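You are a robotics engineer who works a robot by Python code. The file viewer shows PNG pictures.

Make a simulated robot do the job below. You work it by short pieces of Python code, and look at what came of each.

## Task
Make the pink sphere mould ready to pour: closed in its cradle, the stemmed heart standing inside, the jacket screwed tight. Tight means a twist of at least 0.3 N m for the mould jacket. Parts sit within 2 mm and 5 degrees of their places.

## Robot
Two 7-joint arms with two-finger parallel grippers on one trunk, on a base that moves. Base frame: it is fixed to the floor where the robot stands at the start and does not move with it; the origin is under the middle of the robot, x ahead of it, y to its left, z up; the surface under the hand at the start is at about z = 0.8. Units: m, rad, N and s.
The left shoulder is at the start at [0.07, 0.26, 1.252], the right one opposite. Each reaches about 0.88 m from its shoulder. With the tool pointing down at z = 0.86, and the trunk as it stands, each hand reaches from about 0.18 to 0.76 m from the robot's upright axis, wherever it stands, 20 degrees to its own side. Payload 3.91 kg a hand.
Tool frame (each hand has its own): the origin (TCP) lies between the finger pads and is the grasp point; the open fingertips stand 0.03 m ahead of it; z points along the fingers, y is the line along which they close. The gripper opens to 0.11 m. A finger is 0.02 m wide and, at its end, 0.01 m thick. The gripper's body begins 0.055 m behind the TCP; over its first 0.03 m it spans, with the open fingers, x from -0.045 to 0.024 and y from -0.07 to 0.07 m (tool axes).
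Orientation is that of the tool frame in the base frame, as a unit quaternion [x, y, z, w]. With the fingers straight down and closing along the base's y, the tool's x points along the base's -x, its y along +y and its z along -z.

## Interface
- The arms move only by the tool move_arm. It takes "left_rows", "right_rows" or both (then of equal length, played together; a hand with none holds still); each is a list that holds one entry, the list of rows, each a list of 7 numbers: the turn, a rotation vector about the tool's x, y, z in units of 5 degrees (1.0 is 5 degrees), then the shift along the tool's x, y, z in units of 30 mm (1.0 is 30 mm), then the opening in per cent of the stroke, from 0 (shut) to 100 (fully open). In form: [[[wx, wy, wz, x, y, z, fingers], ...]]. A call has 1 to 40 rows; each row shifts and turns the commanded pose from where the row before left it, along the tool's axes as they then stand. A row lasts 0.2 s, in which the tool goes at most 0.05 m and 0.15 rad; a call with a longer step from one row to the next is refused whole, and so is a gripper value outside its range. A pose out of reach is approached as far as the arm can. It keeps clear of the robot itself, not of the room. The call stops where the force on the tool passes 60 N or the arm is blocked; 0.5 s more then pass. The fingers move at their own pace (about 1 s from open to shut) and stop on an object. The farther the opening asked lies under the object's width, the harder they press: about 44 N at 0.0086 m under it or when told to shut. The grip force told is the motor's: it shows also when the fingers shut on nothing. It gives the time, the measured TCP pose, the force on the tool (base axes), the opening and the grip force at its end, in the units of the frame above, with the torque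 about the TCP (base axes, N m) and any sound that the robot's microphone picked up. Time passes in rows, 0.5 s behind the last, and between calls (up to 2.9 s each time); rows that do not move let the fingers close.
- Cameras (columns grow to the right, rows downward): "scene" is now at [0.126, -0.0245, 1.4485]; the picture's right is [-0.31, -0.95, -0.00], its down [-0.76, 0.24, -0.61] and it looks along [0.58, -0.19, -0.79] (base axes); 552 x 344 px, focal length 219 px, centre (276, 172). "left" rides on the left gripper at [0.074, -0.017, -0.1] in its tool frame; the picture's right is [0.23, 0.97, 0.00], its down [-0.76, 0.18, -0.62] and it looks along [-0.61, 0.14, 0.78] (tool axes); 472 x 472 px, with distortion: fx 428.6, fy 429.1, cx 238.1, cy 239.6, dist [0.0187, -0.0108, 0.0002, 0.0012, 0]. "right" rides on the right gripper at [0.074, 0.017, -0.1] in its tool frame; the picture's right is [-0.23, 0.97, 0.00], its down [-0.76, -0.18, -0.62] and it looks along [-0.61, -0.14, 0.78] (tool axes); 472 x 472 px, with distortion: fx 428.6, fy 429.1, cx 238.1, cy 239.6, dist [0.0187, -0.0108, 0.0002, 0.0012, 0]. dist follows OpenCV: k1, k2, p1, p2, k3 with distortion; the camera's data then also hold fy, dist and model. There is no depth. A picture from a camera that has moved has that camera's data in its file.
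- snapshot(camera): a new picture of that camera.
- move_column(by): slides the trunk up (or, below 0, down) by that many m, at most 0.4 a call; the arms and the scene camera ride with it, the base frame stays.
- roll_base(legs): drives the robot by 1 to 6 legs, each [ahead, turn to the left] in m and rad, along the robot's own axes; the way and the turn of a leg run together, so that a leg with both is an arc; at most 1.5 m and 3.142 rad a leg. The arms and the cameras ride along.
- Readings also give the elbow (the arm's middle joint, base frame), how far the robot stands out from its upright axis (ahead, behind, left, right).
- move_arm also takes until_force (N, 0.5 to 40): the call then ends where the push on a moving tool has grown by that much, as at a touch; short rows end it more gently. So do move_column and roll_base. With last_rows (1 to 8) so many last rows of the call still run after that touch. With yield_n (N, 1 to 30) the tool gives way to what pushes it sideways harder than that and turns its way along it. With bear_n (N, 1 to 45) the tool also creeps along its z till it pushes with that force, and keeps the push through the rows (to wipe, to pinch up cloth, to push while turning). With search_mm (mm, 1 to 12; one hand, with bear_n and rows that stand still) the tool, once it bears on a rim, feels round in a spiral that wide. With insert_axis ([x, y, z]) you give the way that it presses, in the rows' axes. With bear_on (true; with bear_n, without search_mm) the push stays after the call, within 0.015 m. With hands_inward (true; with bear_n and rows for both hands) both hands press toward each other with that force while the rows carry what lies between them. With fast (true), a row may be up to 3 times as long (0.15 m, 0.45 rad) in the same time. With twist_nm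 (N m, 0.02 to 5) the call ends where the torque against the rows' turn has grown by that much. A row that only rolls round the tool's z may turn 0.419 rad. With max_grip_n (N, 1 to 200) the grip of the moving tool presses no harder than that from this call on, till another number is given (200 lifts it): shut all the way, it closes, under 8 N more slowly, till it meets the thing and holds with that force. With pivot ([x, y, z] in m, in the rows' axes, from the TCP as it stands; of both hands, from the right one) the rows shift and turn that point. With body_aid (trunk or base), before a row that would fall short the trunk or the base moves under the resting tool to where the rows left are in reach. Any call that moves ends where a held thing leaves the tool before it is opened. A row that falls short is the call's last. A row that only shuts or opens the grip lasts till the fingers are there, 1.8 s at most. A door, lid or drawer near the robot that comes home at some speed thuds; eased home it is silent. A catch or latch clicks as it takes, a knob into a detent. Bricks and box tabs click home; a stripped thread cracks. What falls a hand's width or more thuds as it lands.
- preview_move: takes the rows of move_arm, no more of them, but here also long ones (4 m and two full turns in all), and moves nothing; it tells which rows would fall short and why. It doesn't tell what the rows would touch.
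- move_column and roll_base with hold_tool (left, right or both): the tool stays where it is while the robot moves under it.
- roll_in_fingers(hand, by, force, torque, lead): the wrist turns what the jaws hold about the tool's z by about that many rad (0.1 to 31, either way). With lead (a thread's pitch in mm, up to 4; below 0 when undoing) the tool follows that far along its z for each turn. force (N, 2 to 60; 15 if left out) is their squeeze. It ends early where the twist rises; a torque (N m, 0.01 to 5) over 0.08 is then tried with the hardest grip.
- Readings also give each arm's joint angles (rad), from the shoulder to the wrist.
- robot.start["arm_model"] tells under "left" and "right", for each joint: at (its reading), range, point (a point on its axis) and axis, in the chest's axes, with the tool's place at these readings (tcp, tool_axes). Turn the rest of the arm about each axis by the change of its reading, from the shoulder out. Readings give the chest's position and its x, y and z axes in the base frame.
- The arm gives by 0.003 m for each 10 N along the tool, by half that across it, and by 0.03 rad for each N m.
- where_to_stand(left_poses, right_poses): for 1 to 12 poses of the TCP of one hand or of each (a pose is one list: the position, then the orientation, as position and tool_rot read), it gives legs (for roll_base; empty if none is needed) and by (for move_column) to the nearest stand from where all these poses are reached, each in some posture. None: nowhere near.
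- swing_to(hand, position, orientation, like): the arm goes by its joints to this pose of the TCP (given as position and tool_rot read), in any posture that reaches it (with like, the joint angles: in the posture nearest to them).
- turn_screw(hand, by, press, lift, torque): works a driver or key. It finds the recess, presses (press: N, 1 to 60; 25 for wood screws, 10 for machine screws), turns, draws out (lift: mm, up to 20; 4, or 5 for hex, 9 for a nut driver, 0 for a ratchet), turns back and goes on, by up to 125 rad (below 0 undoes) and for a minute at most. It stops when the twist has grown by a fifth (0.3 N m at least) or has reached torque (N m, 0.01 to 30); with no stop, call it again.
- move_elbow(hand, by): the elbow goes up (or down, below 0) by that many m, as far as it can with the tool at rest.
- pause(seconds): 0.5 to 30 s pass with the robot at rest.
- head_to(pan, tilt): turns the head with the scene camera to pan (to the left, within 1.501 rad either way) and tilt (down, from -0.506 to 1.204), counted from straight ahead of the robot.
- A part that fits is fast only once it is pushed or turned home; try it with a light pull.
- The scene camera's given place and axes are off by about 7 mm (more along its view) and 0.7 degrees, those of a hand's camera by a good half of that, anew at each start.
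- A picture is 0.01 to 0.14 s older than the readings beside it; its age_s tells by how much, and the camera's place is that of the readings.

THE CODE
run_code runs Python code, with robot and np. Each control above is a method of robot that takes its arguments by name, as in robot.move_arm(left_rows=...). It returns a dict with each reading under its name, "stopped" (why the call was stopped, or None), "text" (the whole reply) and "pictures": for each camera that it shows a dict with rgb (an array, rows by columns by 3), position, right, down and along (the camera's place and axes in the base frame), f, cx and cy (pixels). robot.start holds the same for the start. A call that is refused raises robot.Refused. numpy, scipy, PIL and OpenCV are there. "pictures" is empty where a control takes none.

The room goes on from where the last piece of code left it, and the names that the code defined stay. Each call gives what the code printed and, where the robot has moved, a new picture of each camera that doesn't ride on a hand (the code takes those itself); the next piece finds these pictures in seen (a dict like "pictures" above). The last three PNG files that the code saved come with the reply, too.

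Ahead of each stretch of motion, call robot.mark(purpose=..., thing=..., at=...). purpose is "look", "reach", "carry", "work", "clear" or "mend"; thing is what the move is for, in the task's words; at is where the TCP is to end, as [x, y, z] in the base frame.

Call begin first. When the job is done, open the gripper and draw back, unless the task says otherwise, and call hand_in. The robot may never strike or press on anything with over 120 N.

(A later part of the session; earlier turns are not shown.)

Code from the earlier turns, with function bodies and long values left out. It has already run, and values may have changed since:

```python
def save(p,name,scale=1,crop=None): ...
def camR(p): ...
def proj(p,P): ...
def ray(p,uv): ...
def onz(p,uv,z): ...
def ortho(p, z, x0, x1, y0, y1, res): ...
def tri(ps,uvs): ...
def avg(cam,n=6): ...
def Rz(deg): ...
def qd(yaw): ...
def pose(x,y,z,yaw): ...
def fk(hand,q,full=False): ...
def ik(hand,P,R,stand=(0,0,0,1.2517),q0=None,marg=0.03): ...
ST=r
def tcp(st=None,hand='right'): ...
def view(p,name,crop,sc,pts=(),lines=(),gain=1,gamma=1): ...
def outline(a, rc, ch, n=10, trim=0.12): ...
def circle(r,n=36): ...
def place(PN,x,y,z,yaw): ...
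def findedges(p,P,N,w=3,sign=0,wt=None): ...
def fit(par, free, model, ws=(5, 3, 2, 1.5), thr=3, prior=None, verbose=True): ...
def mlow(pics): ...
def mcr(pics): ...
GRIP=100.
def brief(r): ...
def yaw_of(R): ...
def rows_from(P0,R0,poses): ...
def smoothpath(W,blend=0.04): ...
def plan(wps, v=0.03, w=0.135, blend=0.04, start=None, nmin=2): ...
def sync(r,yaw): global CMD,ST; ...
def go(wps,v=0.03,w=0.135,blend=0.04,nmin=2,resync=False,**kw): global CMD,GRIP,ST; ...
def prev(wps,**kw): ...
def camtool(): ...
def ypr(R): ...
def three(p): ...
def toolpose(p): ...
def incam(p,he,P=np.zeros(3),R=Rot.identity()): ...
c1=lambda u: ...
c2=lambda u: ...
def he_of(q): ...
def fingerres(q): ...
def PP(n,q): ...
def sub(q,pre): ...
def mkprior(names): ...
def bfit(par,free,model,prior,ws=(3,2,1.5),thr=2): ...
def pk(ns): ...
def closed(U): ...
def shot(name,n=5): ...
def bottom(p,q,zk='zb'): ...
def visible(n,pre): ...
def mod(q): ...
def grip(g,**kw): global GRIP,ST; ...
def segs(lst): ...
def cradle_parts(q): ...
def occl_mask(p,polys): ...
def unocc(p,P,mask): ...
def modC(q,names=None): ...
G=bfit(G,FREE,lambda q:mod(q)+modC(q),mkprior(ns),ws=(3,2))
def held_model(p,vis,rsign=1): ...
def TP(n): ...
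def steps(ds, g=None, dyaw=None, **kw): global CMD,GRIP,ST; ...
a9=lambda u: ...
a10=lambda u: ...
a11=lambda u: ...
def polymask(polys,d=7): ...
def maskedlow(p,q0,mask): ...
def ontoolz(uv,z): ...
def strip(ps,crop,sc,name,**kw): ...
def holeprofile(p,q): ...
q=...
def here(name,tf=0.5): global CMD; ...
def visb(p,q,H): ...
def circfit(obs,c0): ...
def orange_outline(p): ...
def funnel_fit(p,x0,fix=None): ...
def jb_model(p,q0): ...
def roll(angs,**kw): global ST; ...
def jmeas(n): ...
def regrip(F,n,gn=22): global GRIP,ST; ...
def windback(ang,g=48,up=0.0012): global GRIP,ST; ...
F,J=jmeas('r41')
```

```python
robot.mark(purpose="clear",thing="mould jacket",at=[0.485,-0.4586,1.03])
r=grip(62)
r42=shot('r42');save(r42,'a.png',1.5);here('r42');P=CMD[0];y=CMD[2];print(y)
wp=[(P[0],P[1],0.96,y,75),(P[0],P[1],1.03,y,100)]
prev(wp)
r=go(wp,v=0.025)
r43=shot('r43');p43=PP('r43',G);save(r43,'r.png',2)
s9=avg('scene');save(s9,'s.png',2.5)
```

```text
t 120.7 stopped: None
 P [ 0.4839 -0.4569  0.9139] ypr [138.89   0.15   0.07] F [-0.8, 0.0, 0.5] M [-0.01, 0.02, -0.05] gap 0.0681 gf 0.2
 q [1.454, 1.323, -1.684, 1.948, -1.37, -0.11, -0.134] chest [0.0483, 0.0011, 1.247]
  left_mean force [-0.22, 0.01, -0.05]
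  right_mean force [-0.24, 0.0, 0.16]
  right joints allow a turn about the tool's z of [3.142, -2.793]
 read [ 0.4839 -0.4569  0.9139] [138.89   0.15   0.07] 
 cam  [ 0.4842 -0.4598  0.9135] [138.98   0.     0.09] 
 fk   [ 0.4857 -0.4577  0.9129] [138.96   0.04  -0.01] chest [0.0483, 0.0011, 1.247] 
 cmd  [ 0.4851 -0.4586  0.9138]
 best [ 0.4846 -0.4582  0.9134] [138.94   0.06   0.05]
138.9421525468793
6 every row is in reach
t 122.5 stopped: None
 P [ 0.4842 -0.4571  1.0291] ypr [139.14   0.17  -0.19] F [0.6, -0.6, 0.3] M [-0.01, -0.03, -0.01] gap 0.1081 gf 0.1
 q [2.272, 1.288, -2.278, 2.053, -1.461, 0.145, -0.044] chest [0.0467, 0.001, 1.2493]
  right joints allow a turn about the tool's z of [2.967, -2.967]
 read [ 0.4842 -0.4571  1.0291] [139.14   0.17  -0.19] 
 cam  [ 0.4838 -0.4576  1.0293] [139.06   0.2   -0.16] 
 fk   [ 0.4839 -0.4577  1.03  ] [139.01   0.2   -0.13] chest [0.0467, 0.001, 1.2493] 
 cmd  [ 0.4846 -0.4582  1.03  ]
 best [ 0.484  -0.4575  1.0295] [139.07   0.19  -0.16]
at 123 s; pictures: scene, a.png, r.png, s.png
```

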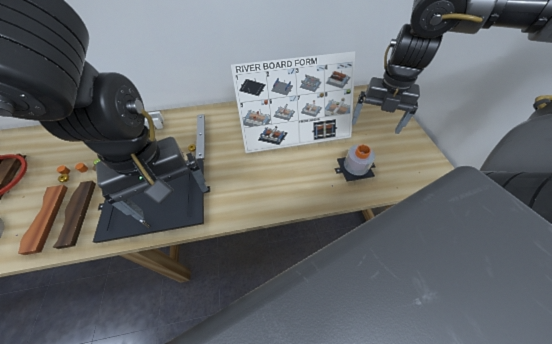

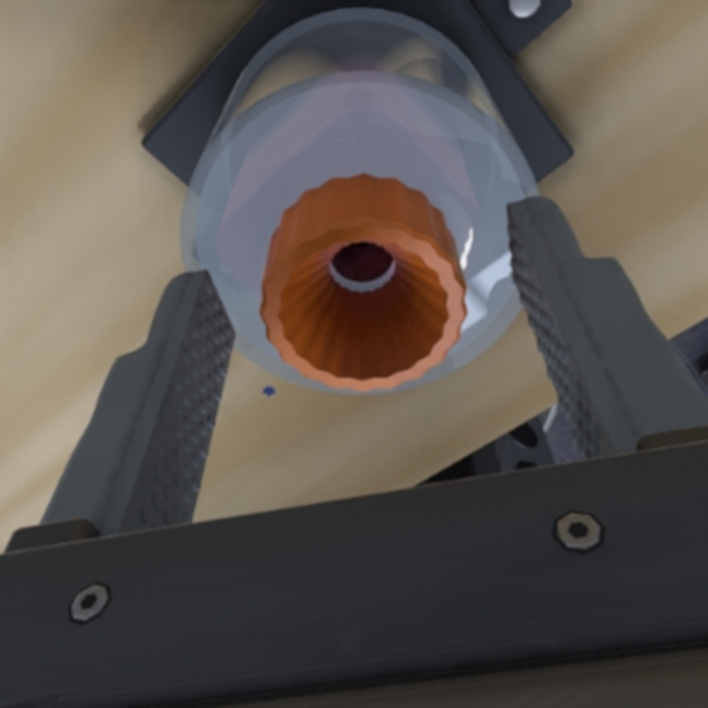

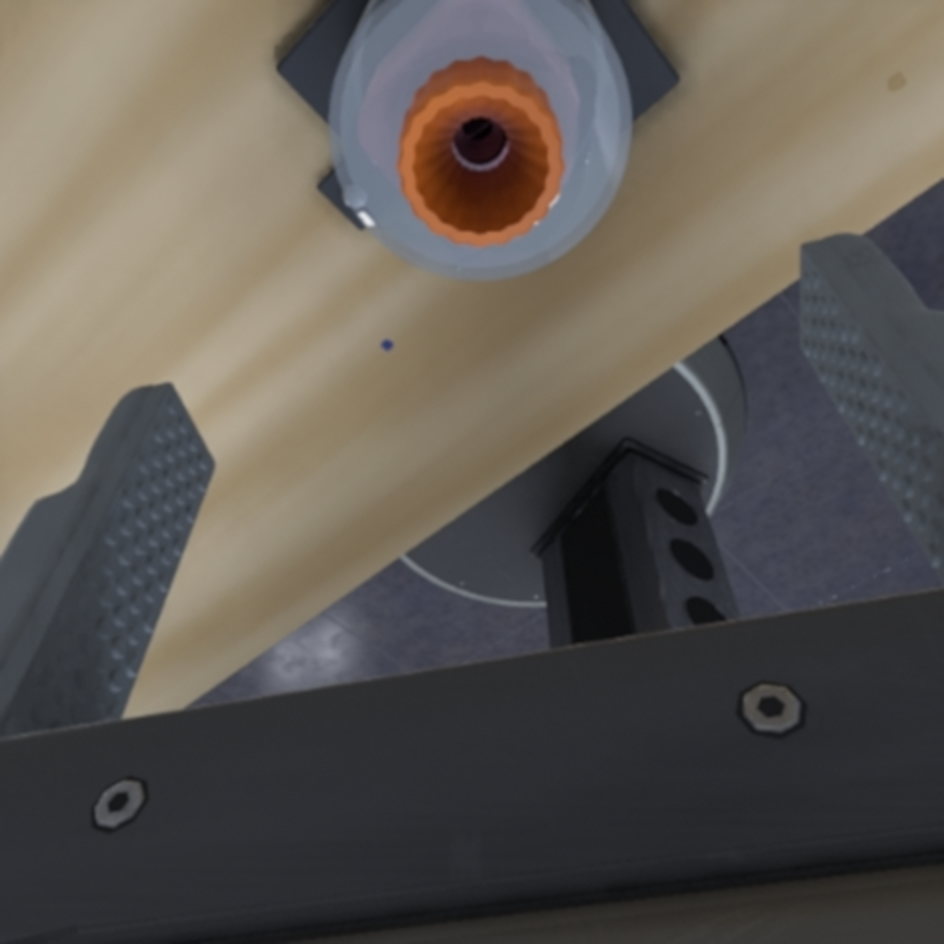

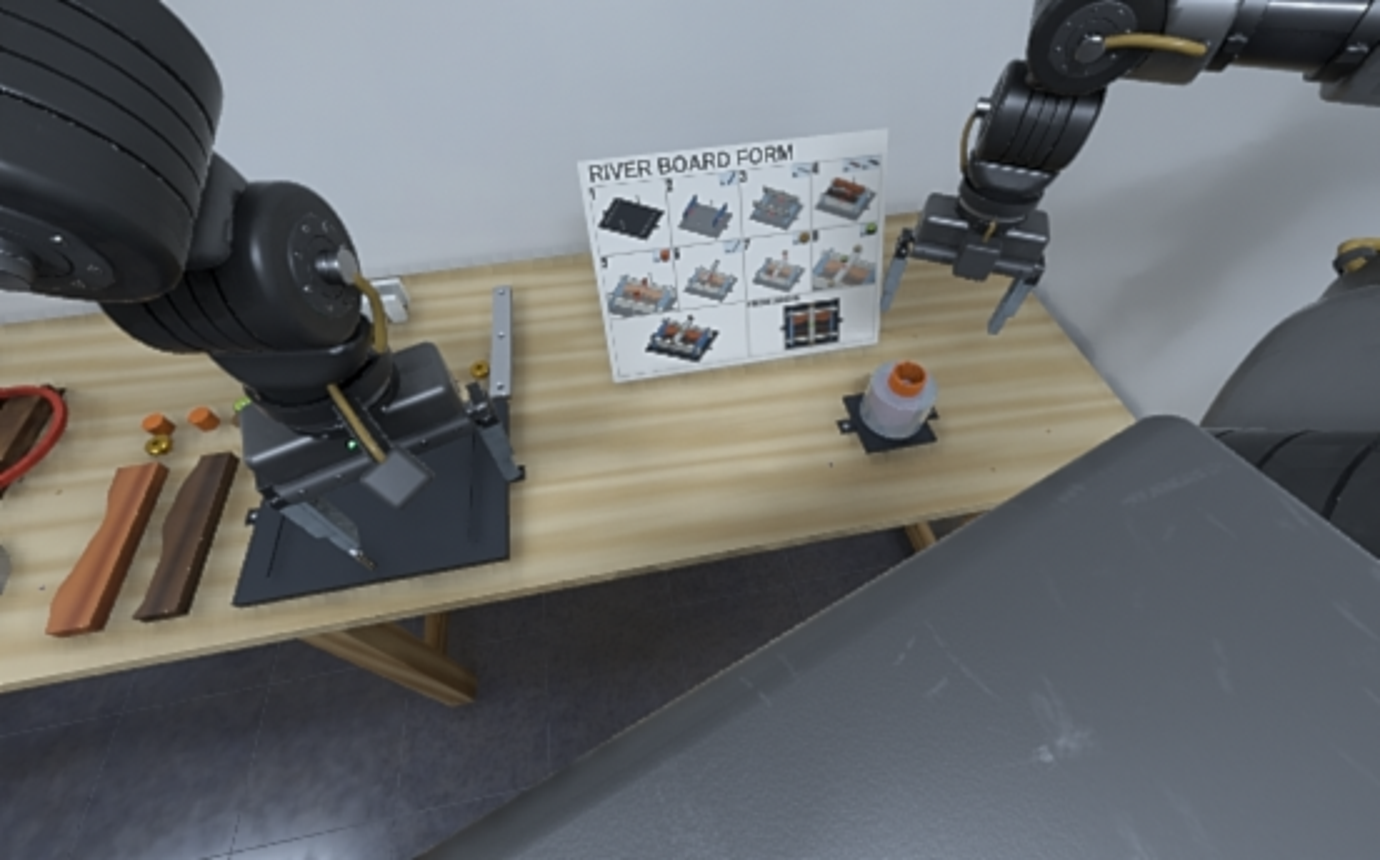

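```python
F=funnel_fit(p43,[.4845,-.4585,.88,.0214,.02],fix=[3,4]);print(F[:2],'cradle',G['Cx'],G['Cy'])
q=avg('right',12);view(q,'a.png',(215,45,265,95),16,gamma=.4)
print(ST['text'])
```

```text
Traceback (most recent call last):
  File "code62", line 2, in <module>
    F=funnel_fit(p43,[.4845,-.4585,.88,.0214,.02],fix=[3,4]);print(F[:2],'cradle',G['Cx'],G['Cy'])
  File "code49", line 12, in funnel_fit
    U_=orange_outline(p)
  File "code49", line 9, in orange_outline
    cs=[c for c in cs if cv2.pointPolygonTest(c,(240*4,190*4),True)>-200];c=max(cs,key=cv2.contourArea)[:,0,:]
                                                                            ~~~^^^^^^^^^^^^^^^^^^^^^^^^
ValueError: max() iterable argument is empty
at 123 s; pictures: none, as the robot has not moved
```

```python
Jt=fit(dict(x=.4845,y=-.4585,z=.879,r=.0425),['x','y','z'],lambda q:[(p43,*place(circle(q['r'],60),q['x'],q['y'],q['z'],0),0)],ws=(4,2))
print('cradle',G['Cx'],G['Cy'],'throat',onz(p43,[(481/2-.5,143/2-.5)],.880))
q=avg('right',12);view(q,'a.png',(215,45,265,95),16,gamma=.4)
```

```text
{'x': (0.4849, 0.0001), 'y': (-0.4594, 0.0001), 'z': (0.8812, 0.0002)} n 46 med 0.111
cradle 0.4845103253018263 -0.45786762654045005 throat [[ 0.484  -0.4586  0.88  ]]
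at 123 s; pictures: a.png
```

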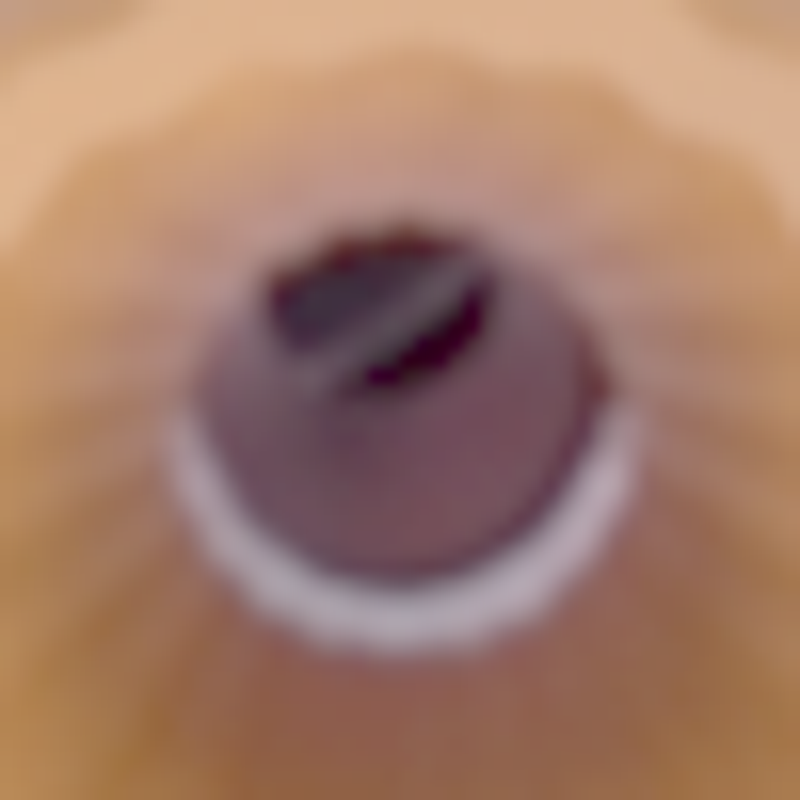

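Request:
hand_in()

```text
Handed in.
```

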